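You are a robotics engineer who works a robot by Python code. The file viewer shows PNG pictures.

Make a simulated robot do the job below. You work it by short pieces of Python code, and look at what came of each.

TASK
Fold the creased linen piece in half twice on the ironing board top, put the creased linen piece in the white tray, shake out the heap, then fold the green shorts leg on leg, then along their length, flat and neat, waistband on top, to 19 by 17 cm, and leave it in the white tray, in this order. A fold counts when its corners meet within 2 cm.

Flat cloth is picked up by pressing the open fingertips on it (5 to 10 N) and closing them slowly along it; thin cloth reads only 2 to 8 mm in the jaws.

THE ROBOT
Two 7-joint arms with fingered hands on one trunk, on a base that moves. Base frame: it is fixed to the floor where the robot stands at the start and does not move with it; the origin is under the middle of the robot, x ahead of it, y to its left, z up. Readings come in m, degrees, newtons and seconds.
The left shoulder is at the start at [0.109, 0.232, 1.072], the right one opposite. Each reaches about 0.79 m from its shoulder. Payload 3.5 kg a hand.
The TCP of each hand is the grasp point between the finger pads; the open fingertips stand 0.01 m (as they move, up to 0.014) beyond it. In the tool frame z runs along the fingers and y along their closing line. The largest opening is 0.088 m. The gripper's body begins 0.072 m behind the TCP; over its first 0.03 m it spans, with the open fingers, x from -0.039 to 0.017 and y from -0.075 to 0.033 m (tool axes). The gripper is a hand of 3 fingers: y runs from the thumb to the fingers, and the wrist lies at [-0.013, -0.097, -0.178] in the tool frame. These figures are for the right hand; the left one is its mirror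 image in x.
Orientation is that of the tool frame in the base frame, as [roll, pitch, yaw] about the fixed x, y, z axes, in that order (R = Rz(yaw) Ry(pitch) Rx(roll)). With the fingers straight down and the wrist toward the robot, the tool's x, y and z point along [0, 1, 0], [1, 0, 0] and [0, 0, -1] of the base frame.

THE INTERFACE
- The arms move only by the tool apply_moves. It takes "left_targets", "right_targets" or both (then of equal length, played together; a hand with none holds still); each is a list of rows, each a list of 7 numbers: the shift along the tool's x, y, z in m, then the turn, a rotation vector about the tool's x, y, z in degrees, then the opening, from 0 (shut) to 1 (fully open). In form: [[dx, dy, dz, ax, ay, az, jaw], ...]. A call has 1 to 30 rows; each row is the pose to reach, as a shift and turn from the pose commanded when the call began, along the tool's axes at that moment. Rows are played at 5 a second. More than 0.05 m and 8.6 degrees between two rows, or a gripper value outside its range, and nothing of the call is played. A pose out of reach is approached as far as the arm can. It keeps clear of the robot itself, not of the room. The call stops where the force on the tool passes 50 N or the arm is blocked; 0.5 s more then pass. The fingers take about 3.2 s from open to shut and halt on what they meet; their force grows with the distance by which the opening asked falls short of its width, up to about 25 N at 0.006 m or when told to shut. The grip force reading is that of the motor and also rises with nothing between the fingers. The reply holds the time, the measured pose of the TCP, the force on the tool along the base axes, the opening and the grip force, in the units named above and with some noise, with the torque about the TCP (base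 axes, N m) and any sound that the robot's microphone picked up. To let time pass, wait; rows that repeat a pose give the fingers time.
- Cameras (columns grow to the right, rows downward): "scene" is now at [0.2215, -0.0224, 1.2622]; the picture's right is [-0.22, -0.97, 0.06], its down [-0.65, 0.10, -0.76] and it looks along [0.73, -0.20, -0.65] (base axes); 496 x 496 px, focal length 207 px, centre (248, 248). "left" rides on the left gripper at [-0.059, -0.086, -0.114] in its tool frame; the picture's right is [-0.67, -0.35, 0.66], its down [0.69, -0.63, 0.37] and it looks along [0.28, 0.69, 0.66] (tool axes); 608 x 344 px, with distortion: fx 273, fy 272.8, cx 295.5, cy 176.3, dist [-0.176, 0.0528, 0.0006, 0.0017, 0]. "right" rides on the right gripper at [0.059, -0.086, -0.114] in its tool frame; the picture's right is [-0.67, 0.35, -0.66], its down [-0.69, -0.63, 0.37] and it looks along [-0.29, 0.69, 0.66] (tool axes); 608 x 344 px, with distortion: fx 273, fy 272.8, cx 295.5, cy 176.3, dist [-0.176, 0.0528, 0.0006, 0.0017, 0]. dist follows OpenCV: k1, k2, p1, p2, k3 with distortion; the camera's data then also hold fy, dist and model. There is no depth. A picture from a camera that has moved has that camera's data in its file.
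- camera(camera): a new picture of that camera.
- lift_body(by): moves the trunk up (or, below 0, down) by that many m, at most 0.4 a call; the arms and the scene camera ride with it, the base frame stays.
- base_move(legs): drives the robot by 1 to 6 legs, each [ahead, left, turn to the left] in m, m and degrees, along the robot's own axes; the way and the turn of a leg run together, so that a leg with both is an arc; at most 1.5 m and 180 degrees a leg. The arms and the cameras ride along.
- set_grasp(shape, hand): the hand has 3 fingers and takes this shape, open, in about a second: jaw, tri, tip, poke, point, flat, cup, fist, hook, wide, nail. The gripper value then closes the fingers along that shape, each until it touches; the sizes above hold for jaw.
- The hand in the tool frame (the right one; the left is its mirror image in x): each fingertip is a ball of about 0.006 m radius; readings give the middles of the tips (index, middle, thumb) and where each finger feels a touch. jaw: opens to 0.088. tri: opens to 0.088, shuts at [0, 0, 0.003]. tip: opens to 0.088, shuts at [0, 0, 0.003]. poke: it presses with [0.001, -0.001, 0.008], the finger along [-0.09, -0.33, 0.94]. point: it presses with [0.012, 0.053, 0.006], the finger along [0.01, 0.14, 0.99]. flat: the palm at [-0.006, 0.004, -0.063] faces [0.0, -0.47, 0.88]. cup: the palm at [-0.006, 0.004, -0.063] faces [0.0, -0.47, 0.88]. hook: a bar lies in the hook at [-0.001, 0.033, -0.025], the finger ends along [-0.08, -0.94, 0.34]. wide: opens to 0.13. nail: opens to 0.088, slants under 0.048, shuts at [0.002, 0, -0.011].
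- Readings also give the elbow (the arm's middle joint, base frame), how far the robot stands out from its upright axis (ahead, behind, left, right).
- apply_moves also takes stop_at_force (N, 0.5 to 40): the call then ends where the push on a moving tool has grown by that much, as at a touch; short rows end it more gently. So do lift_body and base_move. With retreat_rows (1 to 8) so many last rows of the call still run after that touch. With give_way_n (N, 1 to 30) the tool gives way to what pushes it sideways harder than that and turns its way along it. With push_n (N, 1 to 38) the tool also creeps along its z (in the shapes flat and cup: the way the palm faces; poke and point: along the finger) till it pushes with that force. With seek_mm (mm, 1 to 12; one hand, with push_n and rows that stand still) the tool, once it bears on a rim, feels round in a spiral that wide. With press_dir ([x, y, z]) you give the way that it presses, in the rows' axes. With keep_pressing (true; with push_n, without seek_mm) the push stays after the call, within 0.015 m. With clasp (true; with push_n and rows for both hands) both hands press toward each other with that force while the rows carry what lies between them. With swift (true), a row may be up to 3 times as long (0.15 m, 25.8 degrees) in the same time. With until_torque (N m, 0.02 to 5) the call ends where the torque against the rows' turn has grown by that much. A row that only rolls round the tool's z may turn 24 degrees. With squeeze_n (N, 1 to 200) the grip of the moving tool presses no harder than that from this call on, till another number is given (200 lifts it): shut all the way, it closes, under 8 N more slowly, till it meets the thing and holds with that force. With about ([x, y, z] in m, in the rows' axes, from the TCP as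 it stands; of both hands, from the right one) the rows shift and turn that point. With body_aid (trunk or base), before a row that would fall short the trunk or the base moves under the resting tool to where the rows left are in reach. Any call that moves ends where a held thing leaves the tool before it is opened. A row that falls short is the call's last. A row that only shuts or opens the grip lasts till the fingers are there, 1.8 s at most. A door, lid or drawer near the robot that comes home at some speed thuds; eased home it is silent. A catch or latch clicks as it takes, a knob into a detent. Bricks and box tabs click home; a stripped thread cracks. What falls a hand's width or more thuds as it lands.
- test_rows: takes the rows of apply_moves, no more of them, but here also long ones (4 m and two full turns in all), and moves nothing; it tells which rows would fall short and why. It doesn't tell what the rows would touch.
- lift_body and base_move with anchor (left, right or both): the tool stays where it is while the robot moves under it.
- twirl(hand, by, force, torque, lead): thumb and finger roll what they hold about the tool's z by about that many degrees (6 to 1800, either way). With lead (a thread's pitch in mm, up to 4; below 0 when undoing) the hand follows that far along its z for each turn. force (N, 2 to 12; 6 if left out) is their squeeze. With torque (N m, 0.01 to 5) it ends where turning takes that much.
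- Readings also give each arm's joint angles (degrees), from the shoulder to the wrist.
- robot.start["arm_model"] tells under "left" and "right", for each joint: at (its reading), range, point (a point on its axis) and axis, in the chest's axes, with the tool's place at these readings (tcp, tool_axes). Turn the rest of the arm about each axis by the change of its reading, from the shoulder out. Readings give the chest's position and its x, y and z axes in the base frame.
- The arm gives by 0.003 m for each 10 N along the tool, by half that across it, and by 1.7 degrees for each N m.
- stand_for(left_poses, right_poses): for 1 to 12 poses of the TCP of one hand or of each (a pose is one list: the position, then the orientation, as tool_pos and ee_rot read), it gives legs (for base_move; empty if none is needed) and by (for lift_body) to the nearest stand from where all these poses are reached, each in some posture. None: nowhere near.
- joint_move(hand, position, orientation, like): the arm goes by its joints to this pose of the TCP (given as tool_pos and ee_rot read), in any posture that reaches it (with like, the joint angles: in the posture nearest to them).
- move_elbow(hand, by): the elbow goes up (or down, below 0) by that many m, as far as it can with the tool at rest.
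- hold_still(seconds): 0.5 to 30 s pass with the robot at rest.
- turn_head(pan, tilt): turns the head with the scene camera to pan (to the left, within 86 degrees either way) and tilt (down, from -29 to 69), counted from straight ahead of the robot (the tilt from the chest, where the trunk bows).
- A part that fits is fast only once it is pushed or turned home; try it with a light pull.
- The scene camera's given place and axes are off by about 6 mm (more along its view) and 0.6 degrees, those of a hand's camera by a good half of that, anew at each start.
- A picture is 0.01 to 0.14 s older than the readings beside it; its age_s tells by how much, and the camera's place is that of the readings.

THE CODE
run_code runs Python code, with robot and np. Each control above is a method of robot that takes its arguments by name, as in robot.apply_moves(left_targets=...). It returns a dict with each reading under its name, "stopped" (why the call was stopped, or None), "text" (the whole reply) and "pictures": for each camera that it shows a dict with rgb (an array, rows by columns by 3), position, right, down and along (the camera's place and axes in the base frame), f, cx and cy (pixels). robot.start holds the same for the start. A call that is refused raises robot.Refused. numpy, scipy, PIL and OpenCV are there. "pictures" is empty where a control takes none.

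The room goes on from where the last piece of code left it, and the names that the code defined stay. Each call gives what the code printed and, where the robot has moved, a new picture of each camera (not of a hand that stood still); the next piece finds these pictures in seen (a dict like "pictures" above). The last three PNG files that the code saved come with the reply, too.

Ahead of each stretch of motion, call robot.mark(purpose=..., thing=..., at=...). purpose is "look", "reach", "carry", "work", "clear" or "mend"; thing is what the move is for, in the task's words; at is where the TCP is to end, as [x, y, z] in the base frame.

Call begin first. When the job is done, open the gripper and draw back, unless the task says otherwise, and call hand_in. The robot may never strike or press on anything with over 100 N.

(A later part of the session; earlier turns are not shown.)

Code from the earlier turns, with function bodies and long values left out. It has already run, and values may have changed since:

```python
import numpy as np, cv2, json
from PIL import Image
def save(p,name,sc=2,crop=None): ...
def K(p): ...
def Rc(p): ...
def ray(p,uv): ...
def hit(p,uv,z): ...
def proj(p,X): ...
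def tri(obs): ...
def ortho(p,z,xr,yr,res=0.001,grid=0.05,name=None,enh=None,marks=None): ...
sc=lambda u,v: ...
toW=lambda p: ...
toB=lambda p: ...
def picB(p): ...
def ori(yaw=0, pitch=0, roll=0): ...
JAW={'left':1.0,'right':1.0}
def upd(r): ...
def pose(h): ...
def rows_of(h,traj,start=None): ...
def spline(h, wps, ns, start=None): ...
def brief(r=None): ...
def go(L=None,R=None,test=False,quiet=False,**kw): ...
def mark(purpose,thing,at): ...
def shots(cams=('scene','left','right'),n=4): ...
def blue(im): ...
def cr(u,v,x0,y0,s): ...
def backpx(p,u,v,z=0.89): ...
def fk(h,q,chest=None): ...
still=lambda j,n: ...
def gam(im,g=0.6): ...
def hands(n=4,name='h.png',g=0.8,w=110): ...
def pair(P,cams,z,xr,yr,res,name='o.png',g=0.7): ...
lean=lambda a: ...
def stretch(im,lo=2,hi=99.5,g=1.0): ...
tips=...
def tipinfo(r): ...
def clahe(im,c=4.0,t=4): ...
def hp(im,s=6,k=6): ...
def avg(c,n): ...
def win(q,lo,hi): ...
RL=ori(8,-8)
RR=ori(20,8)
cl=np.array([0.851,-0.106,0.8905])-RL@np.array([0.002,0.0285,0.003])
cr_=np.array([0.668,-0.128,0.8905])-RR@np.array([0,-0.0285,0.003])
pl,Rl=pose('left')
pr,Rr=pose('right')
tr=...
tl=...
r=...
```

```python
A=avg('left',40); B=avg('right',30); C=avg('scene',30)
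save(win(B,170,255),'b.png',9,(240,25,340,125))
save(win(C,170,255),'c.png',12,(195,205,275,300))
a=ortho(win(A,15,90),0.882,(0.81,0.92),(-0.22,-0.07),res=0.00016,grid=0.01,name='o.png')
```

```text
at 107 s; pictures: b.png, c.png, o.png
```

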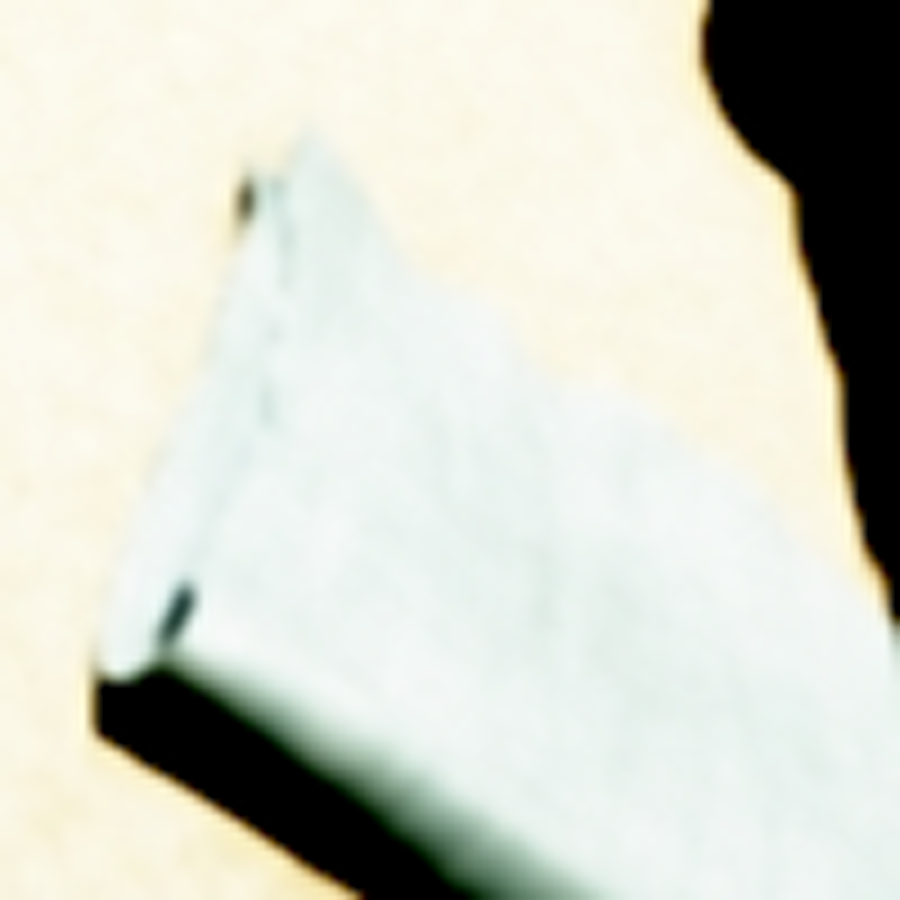

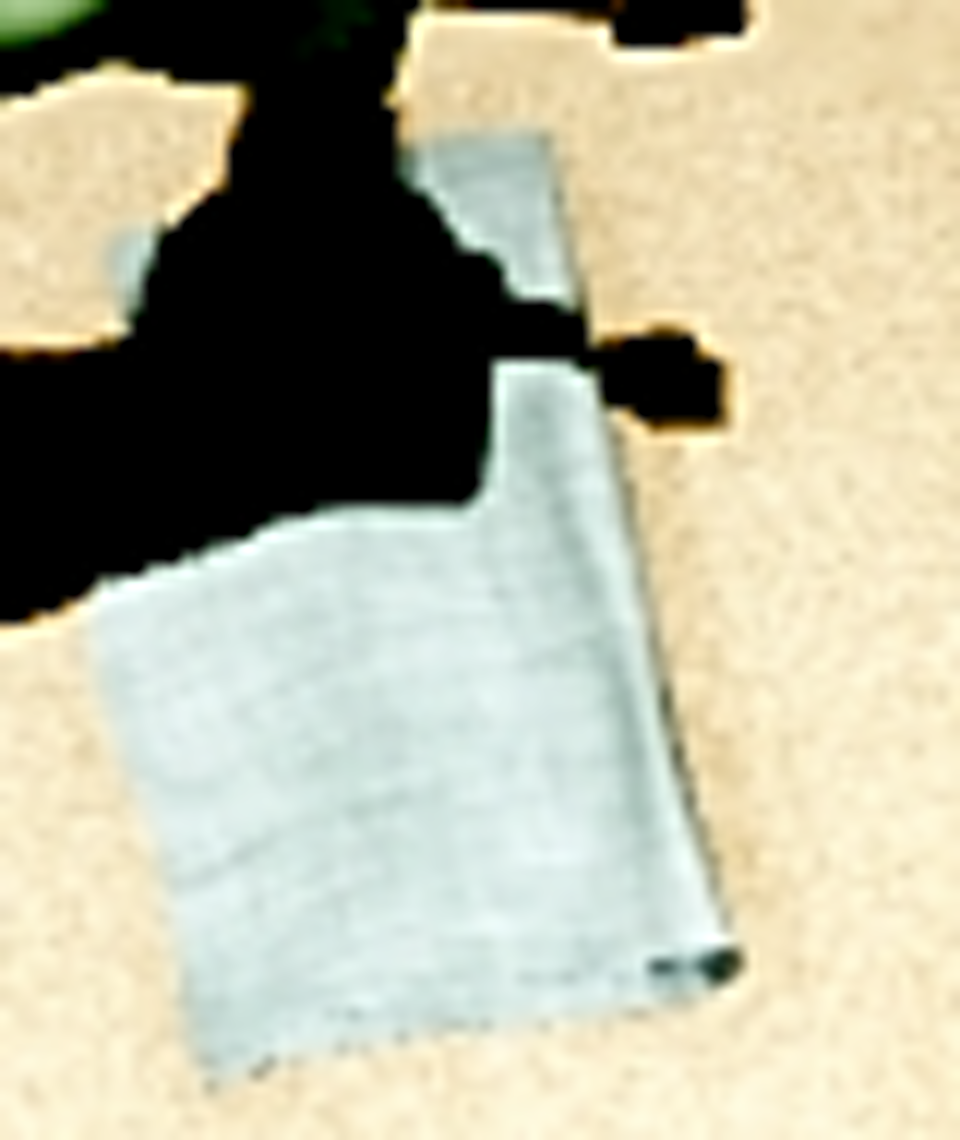

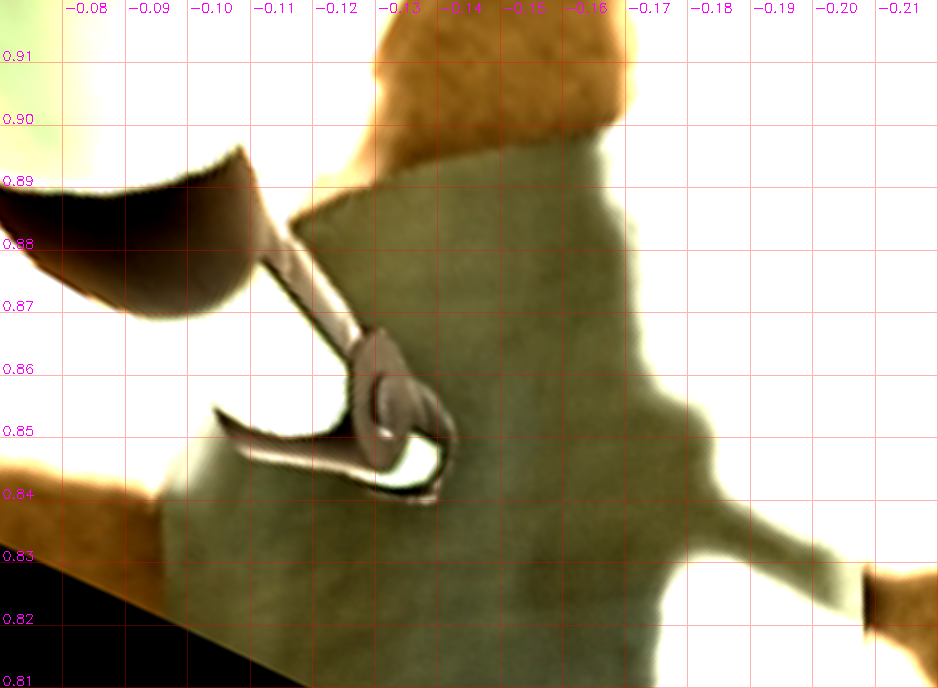

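```python
mark('work','creased linen piece',[0.841,-0.153,0.889])
r=go(L=spline('left',[([0.864,-0.153,0.892],ori(0,0.3),0.65)],[3]),quiet=True)
r=upd(robot.apply_moves(left_targets=still(0.65,7),push_n=8)); brief(r); tipinfo(r)
n=22
lt=[[0,-0.019*(i+1)/n,0,0,0,0,0.65-0.43*(i+1)/n] for i in range(n)]
r=upd(robot.apply_moves(left_targets=lt,push_n=8)); brief(r); JAW.update(left=0.22); tipinfo(r)
A=avg('left',12); B=avg('right',8)
save(gam(A['rgb'],0.55),'a.png',4,(200,100,500,344))
```

```text
t 109.6 stopped None
left [ 0.8638 -0.1526  0.8894] ypr [-0.3 -0.1 -0.1] F [1.5 1.8 8.5] gap 0.0589 gf 0.0 elb [0.66  0.129 1.077] q [74.3, 24.3, -67.4, 86.6, 64.1, -96.6, 106.1]
right [ 0.6735 -0.3452  0.9378] ypr [71.8  0.1  0. ] F [-0.7  0.7 -1. ] gap 0.0529 gf 0.2 elb [ 0.475 -0.661  1.166] q [45.6, 86.7, -48.2, 131.7, 109.1, -52.9, -6.8]
{'left_mean force': [0.46, 0.9, 6.69], 'left_fingertips': [[-0.006, 0.0334, 0.0032], [0.009, 0.0351, 0.0022], [0.0017, -0.0347, 0.0025]], 'left_touch': [None, [0.0062, 0.0347, 0.0104], None], 'right_mean force': [-0.91, 0.41, -0.99], 'right_fingertips': [[0.0049, 0.0321, 0.0028], [-0.0089, 0.0324, 0.0024], [0.0002, -0.0329, 0.0027]]}
t 123.7 stopped None
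left [ 0.8453 -0.152   0.8877] ypr [-0.2  0.7 -0.2] F [2.9 0.5 8.9] gap 0.0137 gf 1.4 elb [0.658 0.136 1.071] q [72.8, 25.2, -67.9, 91.8, 63.4, -100.1, 110.5]
right [ 0.6735 -0.3452  0.9378] ypr [71.8  0.1  0. ] F [ 0.7 -0.2 -0.5] gap 0.0529 gf 0.2 elb [ 0.475 -0.661  1.166] q [45.6, 86.7, -48.2, 131.7, 109.1, -52.9, -6.8]
{'left_fingertips': [[-0.0045, 0.0104, 0.0017], [0.0091, 0.0105, 0.0007], [-0.0009, -0.0034, 0.0003]], 'left_touch': [[-0.0082, 0.0102, 0.0085], [0.0063, 0.0094, 0.0087], None], 'right_fingertips': [[0.0049, 0.0321, 0.0028], [-0.0089, 0.0324, 0.0024], [0.0002, -0.0329, 0.0027]]}
at 124 s; pictures: scene, left, a.png
```

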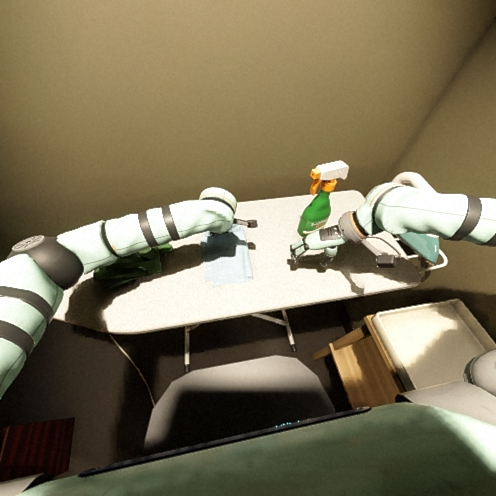

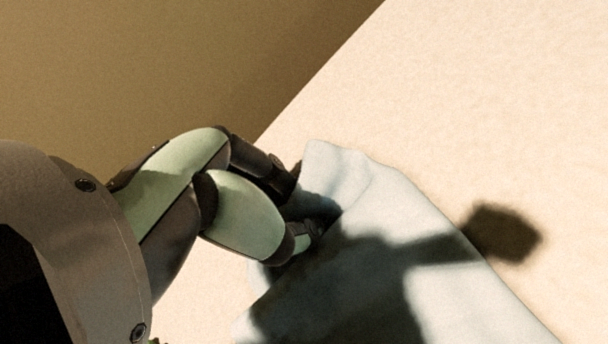

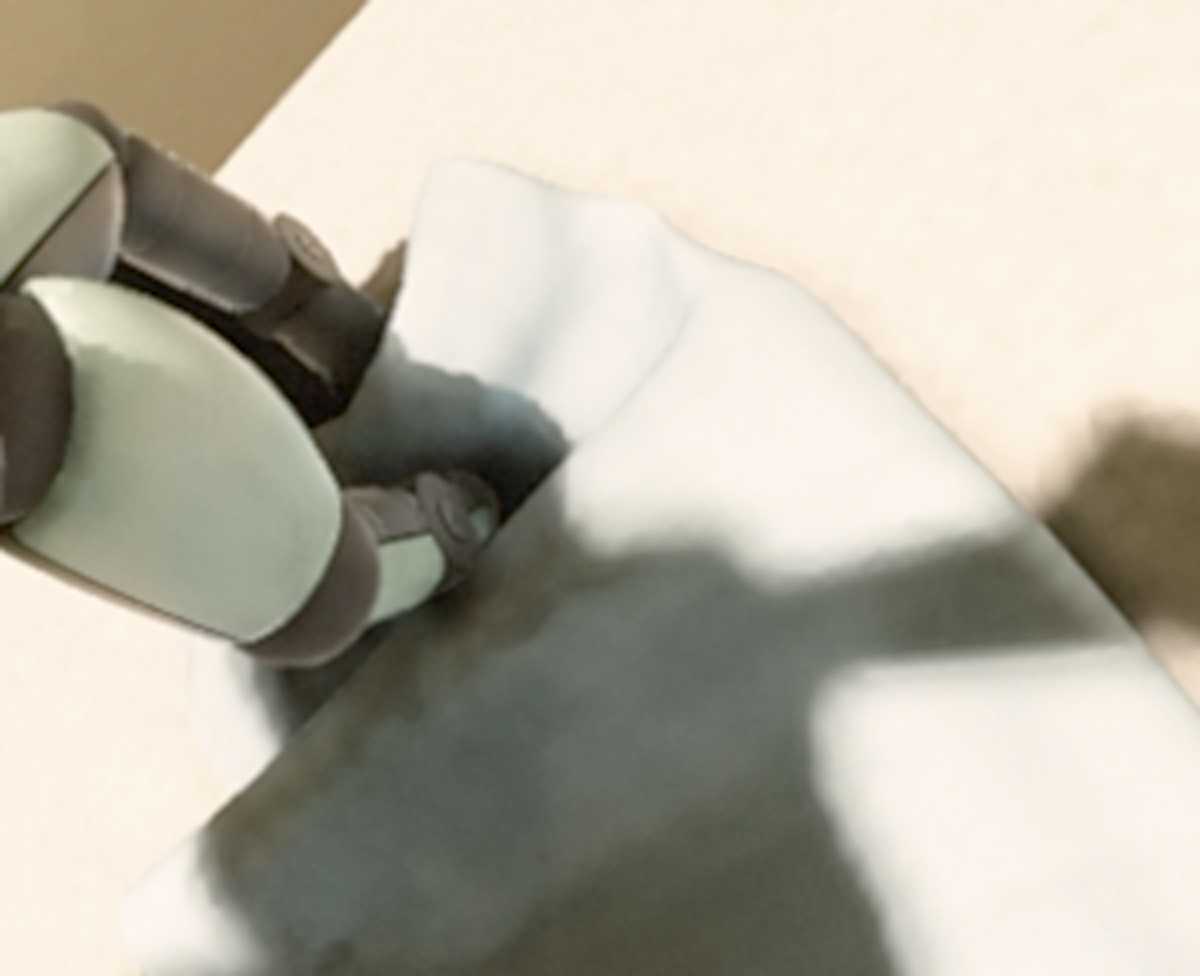

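```python
B=avg('right',16); C=avg('scene',16)
save(gam(B['rgb'],0.8),'b.png',5,(240,10,520,190))
save(gam(C['rgb'],0.8),'c.png',10,(185,195,285,300))
```

```text
at 124 s; pictures: b.png, c.png
```

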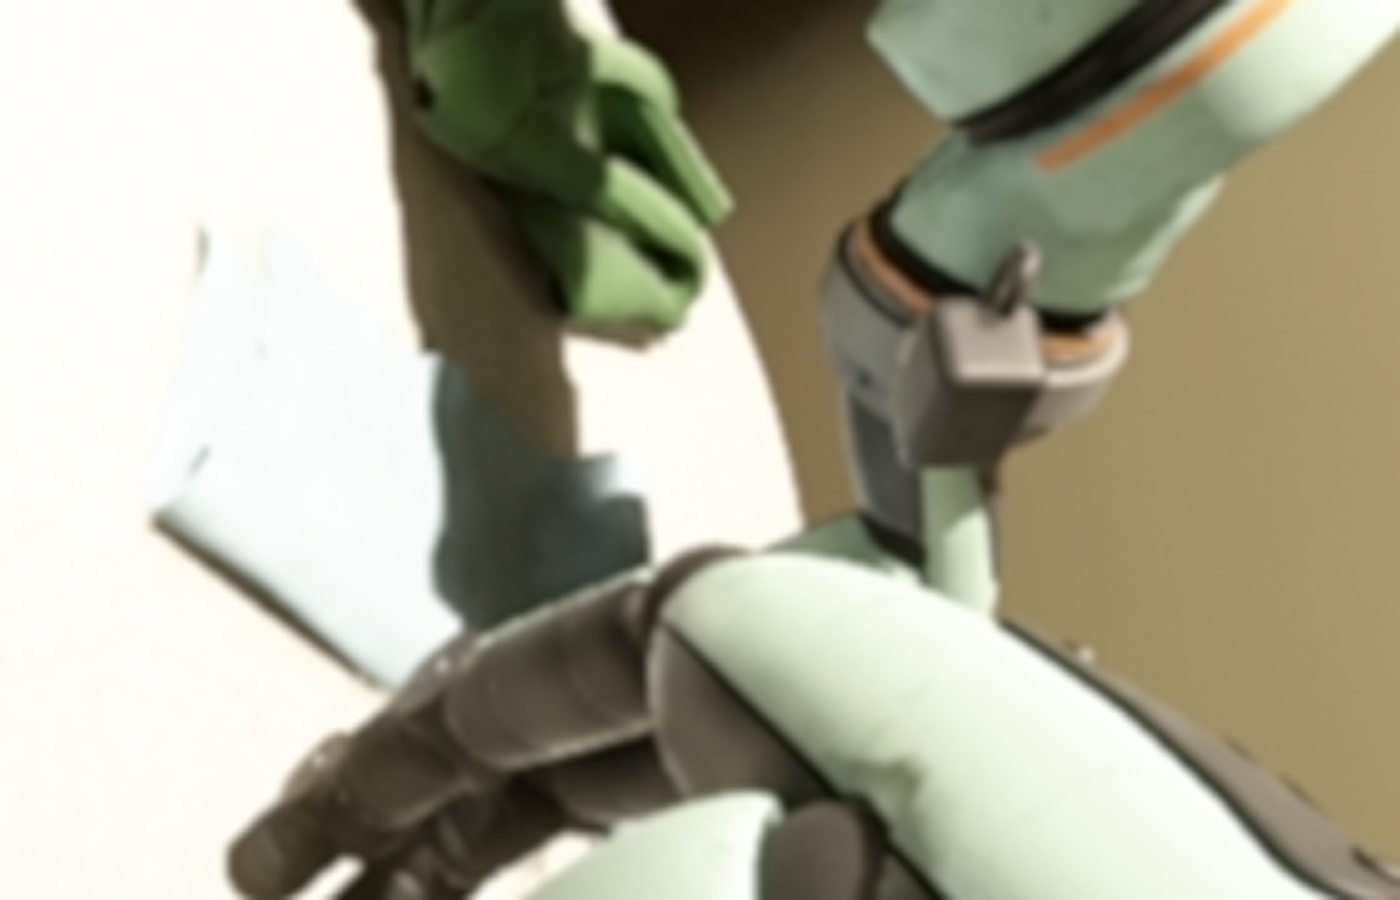

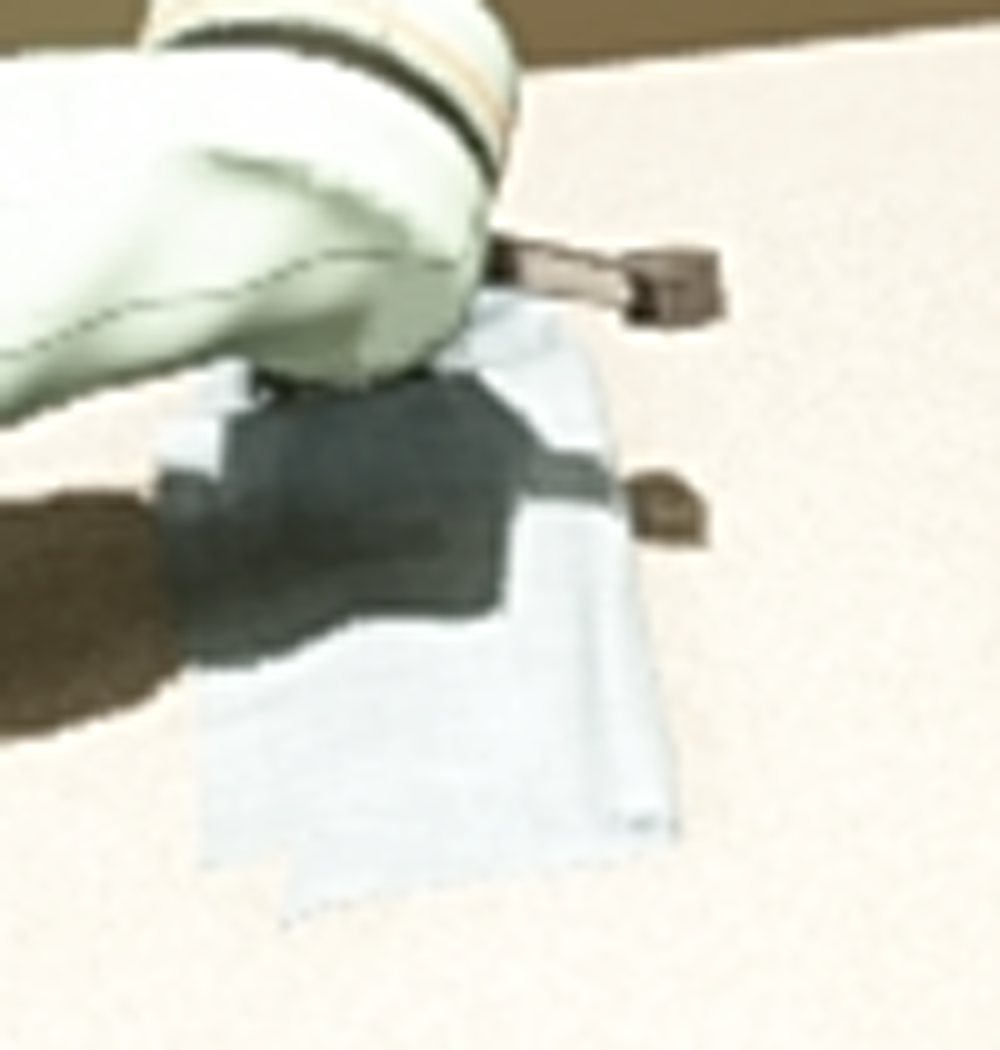

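```python
A=avg('left',30); B=avg('right',30); C=avg('scene',30)
ims=[ortho(win(q,lo,255),0.883,(0.62,0.94),(-0.26,-0.06),res=0.0004,grid=0.02) for q,lo in((C,170),(A,0),(B,190))]
Image.fromarray(np.hstack(ims)).save('o.png')
save(win(A,10,110),'a.png',5,(220,120,440,344))
save(win(B,200,255),'b.png',9,(255,35,385,155))
```

```text
at 124 s; pictures: o.png, a.png, b.png
```

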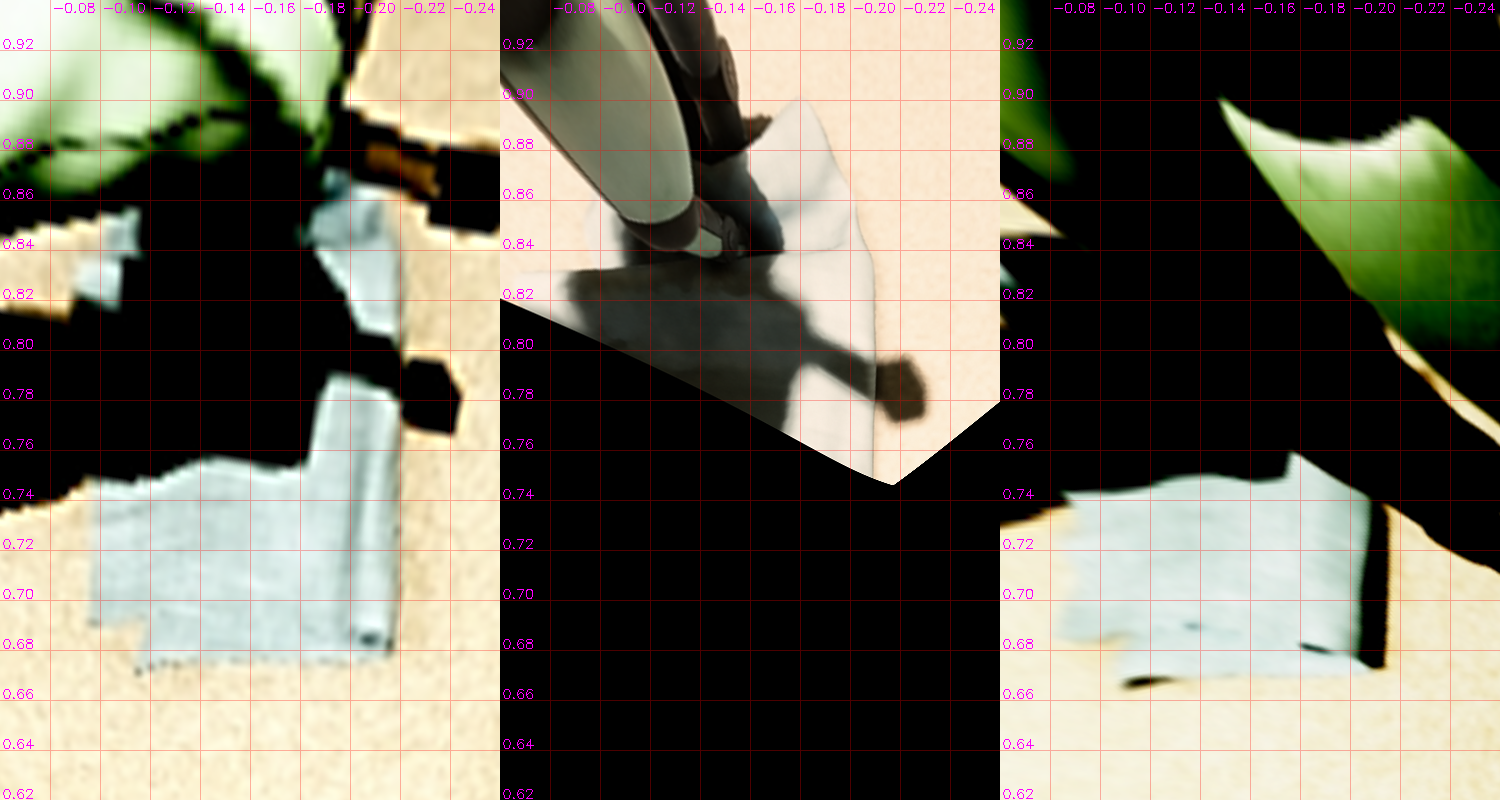

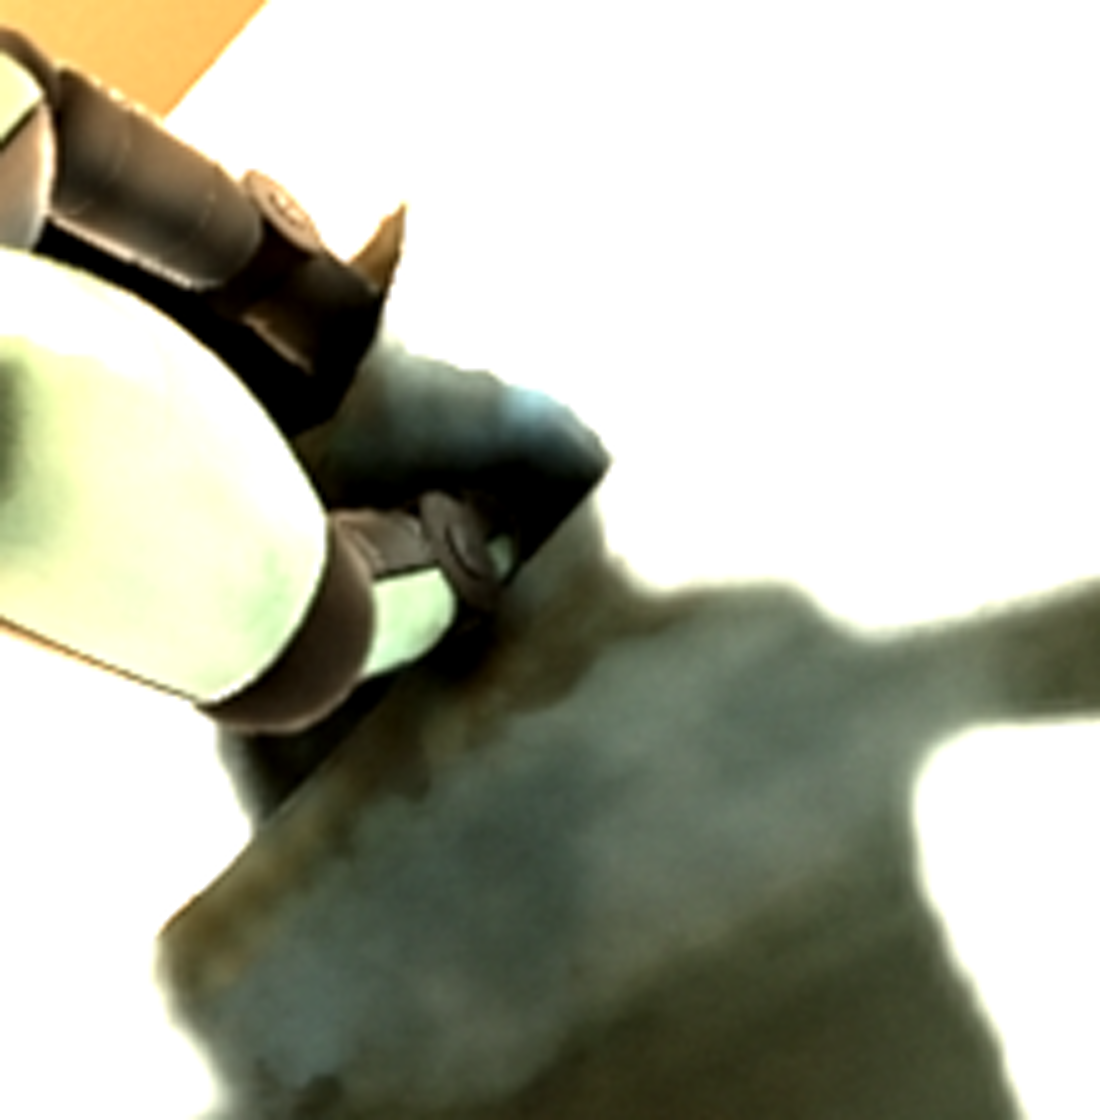

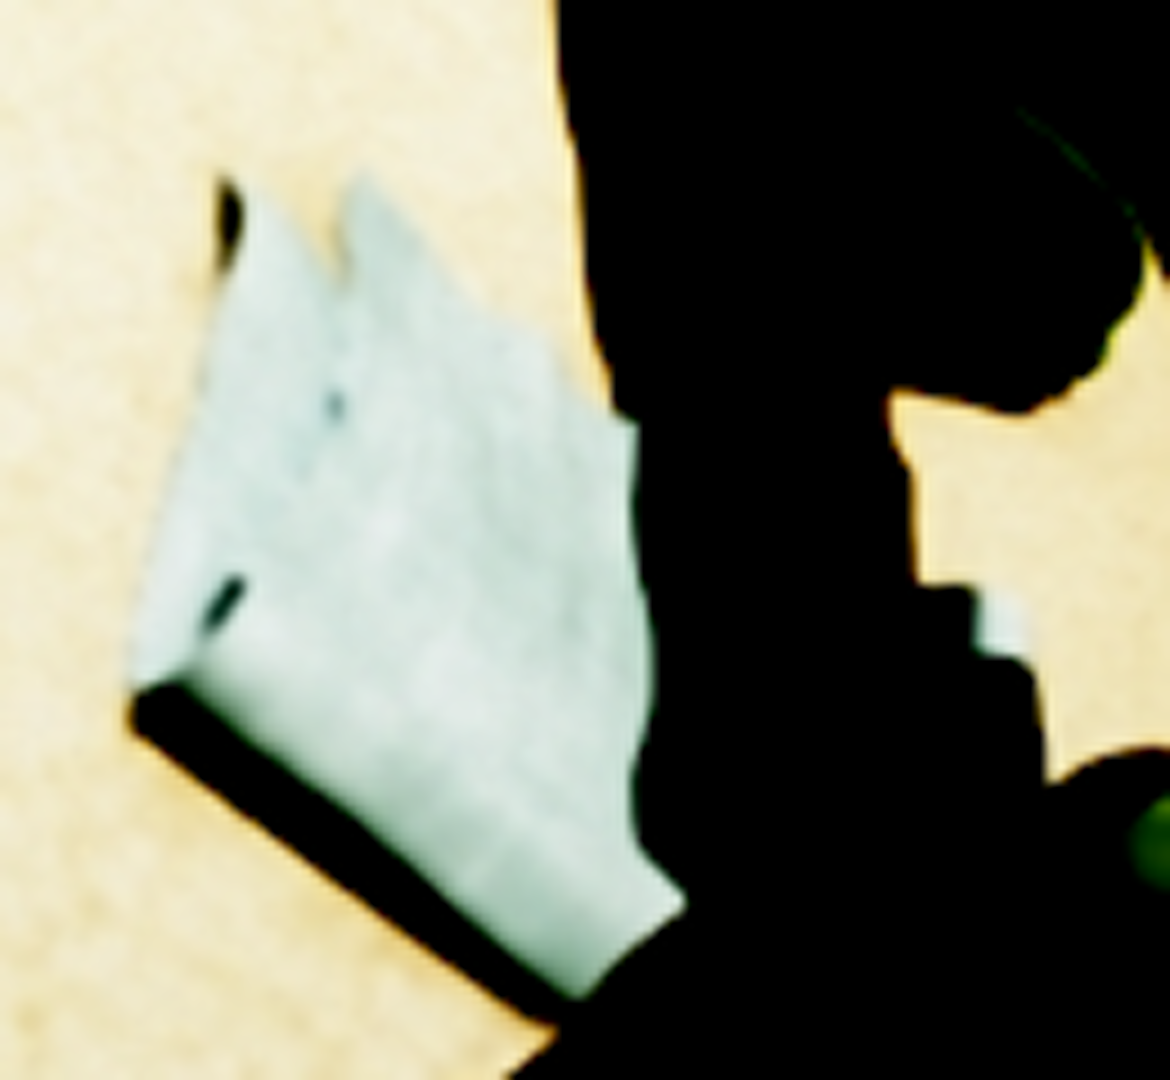

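```python
mark('mend','creased linen piece',[0.687,-0.126,0.915])
RR=ori(62,-8)
c0=np.array([0.699,-0.097,0.8905])-RR@np.array([-0.002,0.0325,0.003]); print(c0)
tr=spline('right',[([0.68,-0.22,0.945],ori(66,-4),0.6),(c0+[0,0,0.018],RR,0.6)],[4,5])
pl,Rl=pose('left')
tl=spline('left',[(pl+[0,0,0.004],ori(0,-2),0.22)],[9])
r=go(L=tl,R=tr,test=True)
if 'every row' in r['text']:
    r=go(L=tl,R=tr)
    A=avg('left',12); B=avg('right',16)
    ortho(B,0.883,(0.63,0.92),(-0.24,-0.05),res=0.0003,grid=0.02,enh=lambda i:gam(i,0.8),marks=tips('right'),name='o.png')
    save(gam(A['rgb'],0.55),'a.png',4,(200,100,500,344))
```

```text
[ 0.68232078 -0.12410894  0.89799393]
every row is in reach
left fingertips at the last pose, as now bent (base frame): [[0.868, 0.047, 0.885], [0.866, 0.061, 0.885], [0.853, 0.047, 0.887]]
right fingertips at the last pose, as now bent (base frame): [[0.695, 0.071, 0.908], [0.709, 0.067, 0.908], [0.684, 0.007, 0.917]]
t 126.0 stopped None
left [ 0.8451 -0.1518  0.8891] ypr [ 0.1 -2.1  0.4] F [0.4 0.6 3.4] gap 0.0133 gf 1.0 elb [0.66  0.132 1.074] q [73.7, 24.6, -67.1, 90.0, 67.3, -101.4, 109.5]
right [ 0.6818 -0.1231  0.9155] ypr [62.1 -8.2  0.1] F [ 0.2 -1.9  1.8] gap 0.0529 gf 0.1 elb [ 0.65  -0.479  1.099] q [73.4, 39.1, -69.4, 120.7, 82.6, -81.7, 58.1]
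at 126 s; pictures: scene, right, o.png, a.png
```

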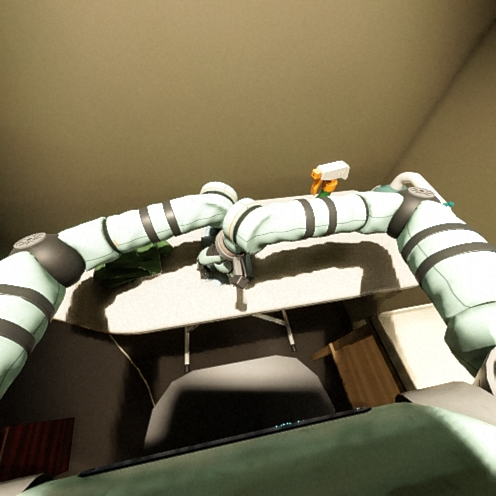

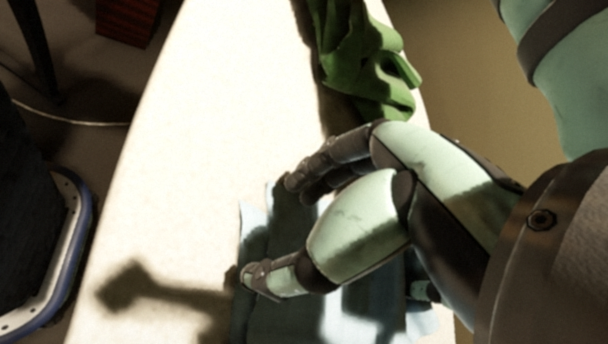

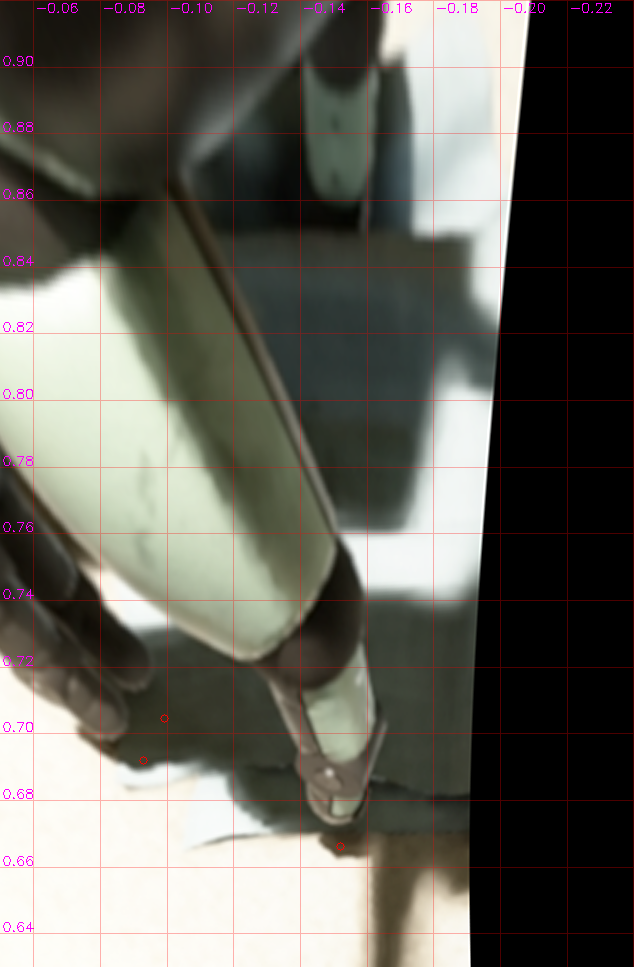

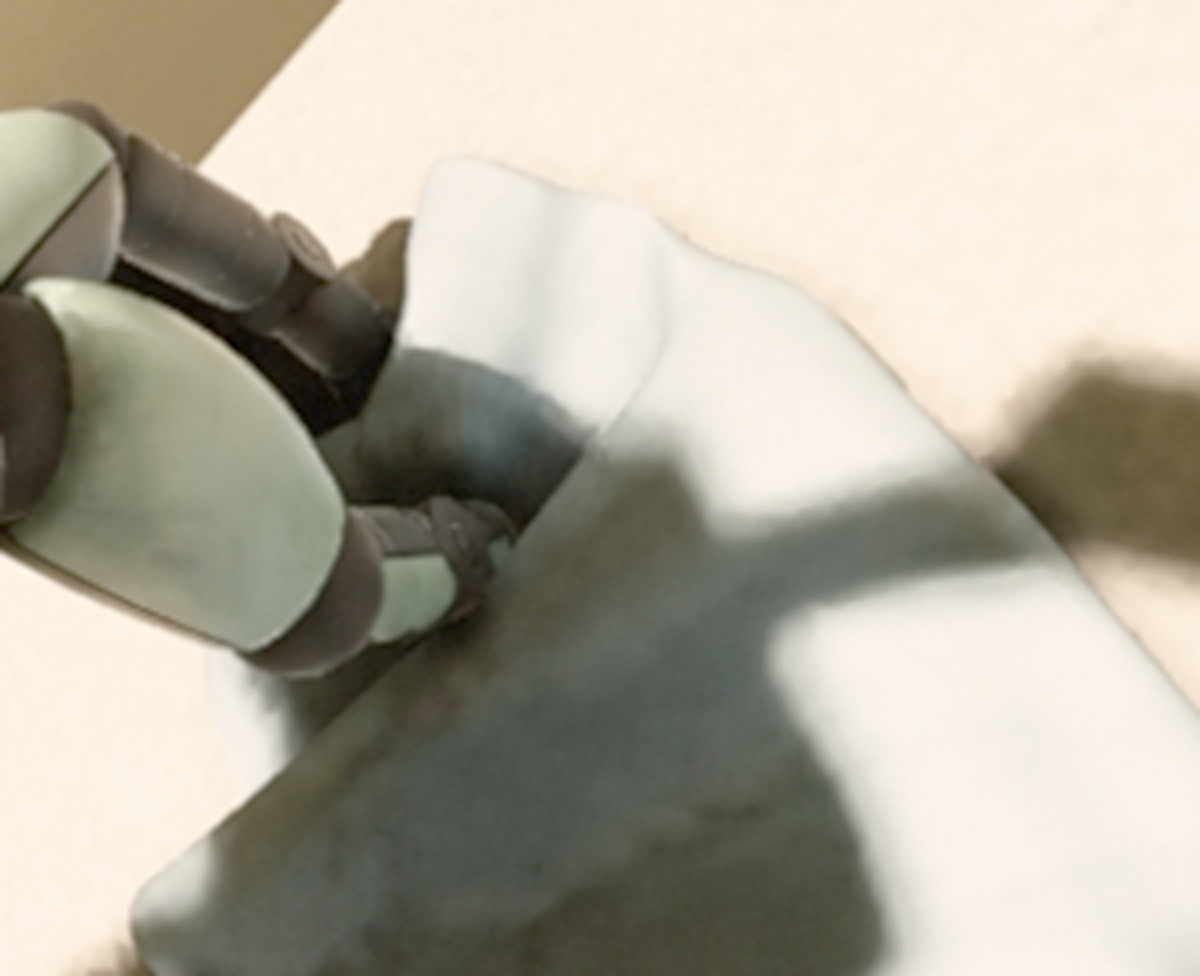

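```python
mark('mend','creased linen piece',[0.66,-0.135,0.895])
r=go(R=spline('right',[(c0+[0.003,0,-0.002],RR,0.6)],[2]),quiet=True)
n=10
dr=RR.T@np.array([-0.030,-0.012,0])
rt=still(0.6,4)+[[*(dr*(i+1)/n),0,0,0,0.6] for i in range(n)]
r=upd(robot.apply_moves(right_targets=rt,push_n=3)); brief(r); tipinfo(r)
A=avg('left',12); B=avg('right',16)
ortho(B,0.883,(0.62,0.92),(-0.24,-0.05),res=0.0003,grid=0.02,enh=lambda i:gam(i,0.7),marks=tips('right'),name='o.png')
save(gam(A['rgb'],0.55),'a.png',4,(200,100,500,344))
```

```text
t 129.9 stopped None
left [ 0.8449 -0.1519  0.8891] ypr [ 0.1 -2.1  0.4] F [0.1 0.5 3.9] gap 0.0133 gf 0.5 elb [0.66  0.132 1.074] q [73.7, 24.6, -67.1, 90.0, 67.3, -101.4, 109.5]
right [ 0.6555 -0.1369  0.8938] ypr [62.1 -7.9  0.1] F [1.3 1.2 2.2] gap 0.0531 gf 0.1 elb [ 0.639 -0.493  1.082] q [69.2, 40.8, -71.4, 126.1, 76.8, -81.7, 61.2]
{'left_fingertips': [[-0.0051, 0.0121, 0.0027], [0.0089, 0.0125, 0.0028], [-0.0003, -0.0099, 0.0028]], 'left_touch': [[-0.0077, 0.0122, 0.0094], [0.0062, 0.0101, 0.0104], None], 'right_fingertips': [[0.0049, 0.0321, 0.0028], [-0.0089, 0.0324, 0.0024], [0.0002, -0.0329, 0.0027]]}
at 130 s; pictures: scene, right, o.png, a.png
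```

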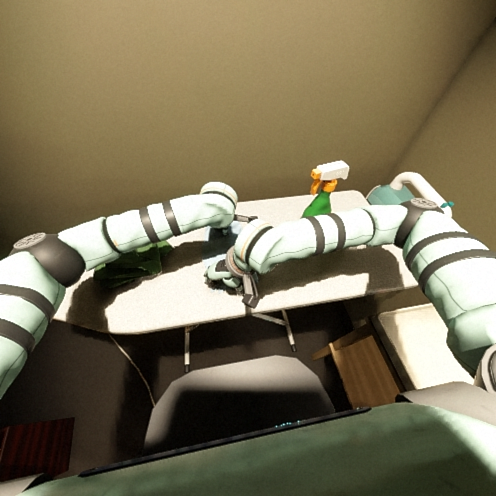

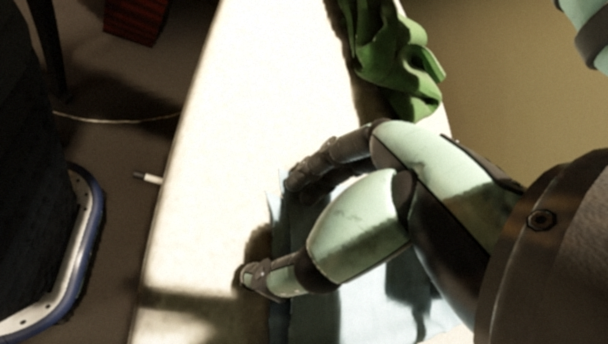

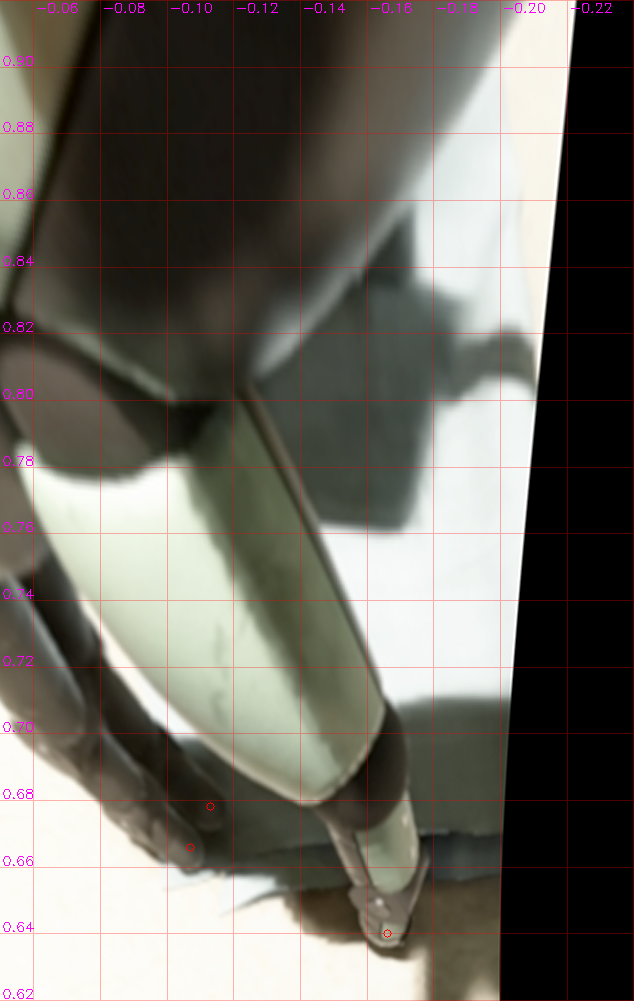

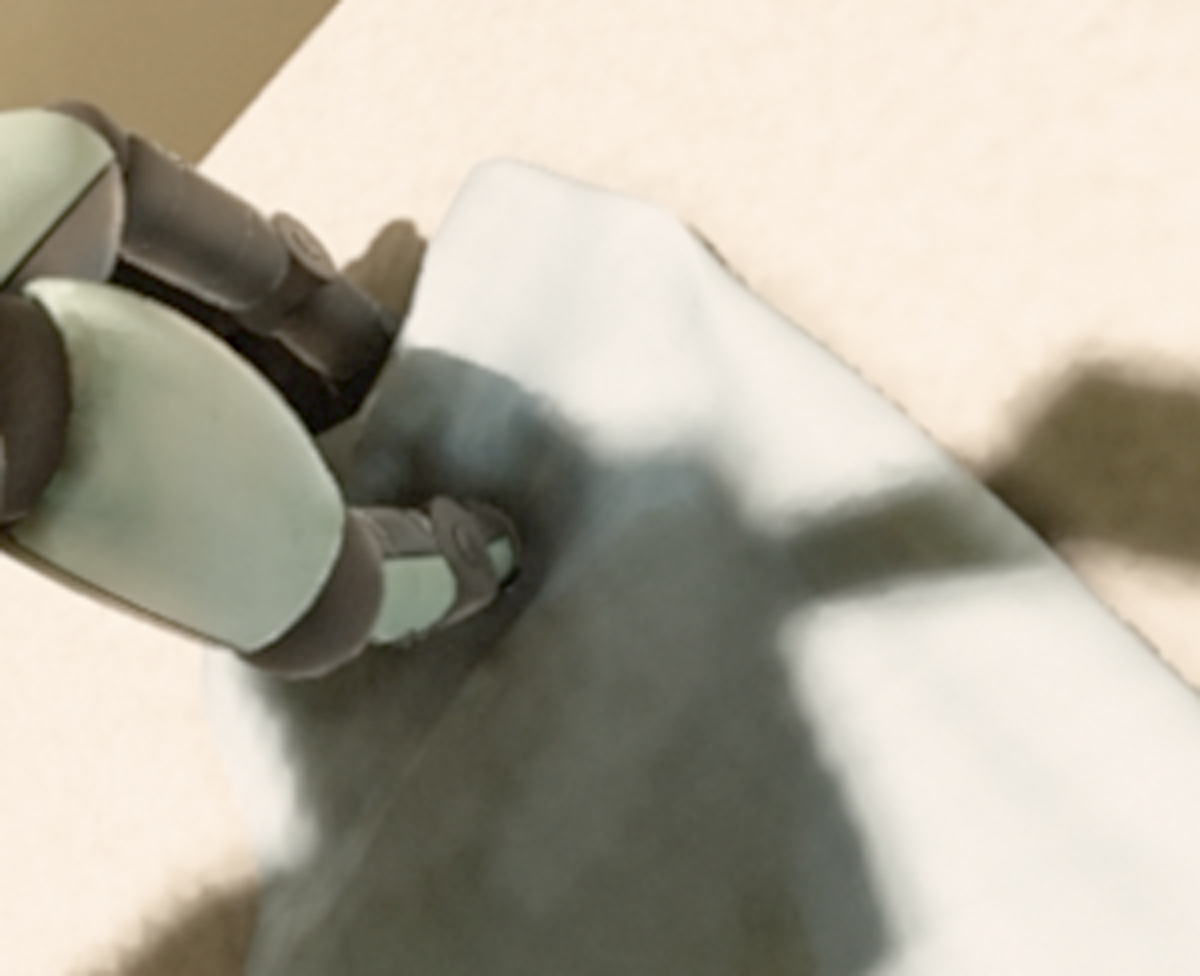

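```python
n=6
dr=RR.T@np.array([-0.014,-0.007,0])
rt=[[*(dr*(i+1)/n),0,0,0,0.6] for i in range(n)]
r=upd(robot.apply_moves(right_targets=rt,push_n=2.5)); brief(r); tipinfo(r)
A=avg('left',12); B=avg('right',16)
ortho(B,0.883,(0.62,0.76),(-0.22,-0.07),res=0.0002,grid=0.01,enh=lambda i:gam(i,0.8),marks=tips('right'),name='o.png')
save(gam(A['rgb'],0.55),'a.png',4,(200,100,500,344))
```

```text
t 131.6 stopped None
left [ 0.8449 -0.1519  0.8891] ypr [ 0.1 -2.1  0.4] F [0.1 0.6 3.9] gap 0.0133 gf 0.7 elb [0.66  0.132 1.074] q [73.7, 24.6, -67.1, 90.0, 67.3, -101.4, 109.5]
right [ 0.6415 -0.1438  0.8943] ypr [62.1 -7.9  0.1] F [ 1.6  0.  -0.2] gap 0.0532 gf 0.0 elb [ 0.636 -0.499  1.081] q [68.6, 41.9, -72.0, 129.5, 75.9, -82.9, 63.7]
{'left_fingertips': [[-0.0051, 0.0121, 0.0027], [0.0089, 0.0125, 0.0028], [-0.0003, -0.0099, 0.0028]], 'left_touch': [[-0.0084, 0.013, 0.0085], [0.0065, 0.0102, 0.0099], None], 'right_fingertips': [[0.0049, 0.0321, 0.0028], [-0.0089, 0.0324, 0.0024], [0.0002, -0.0329, 0.0027]]}
at 132 s; pictures: scene, right, o.png, a.png
```

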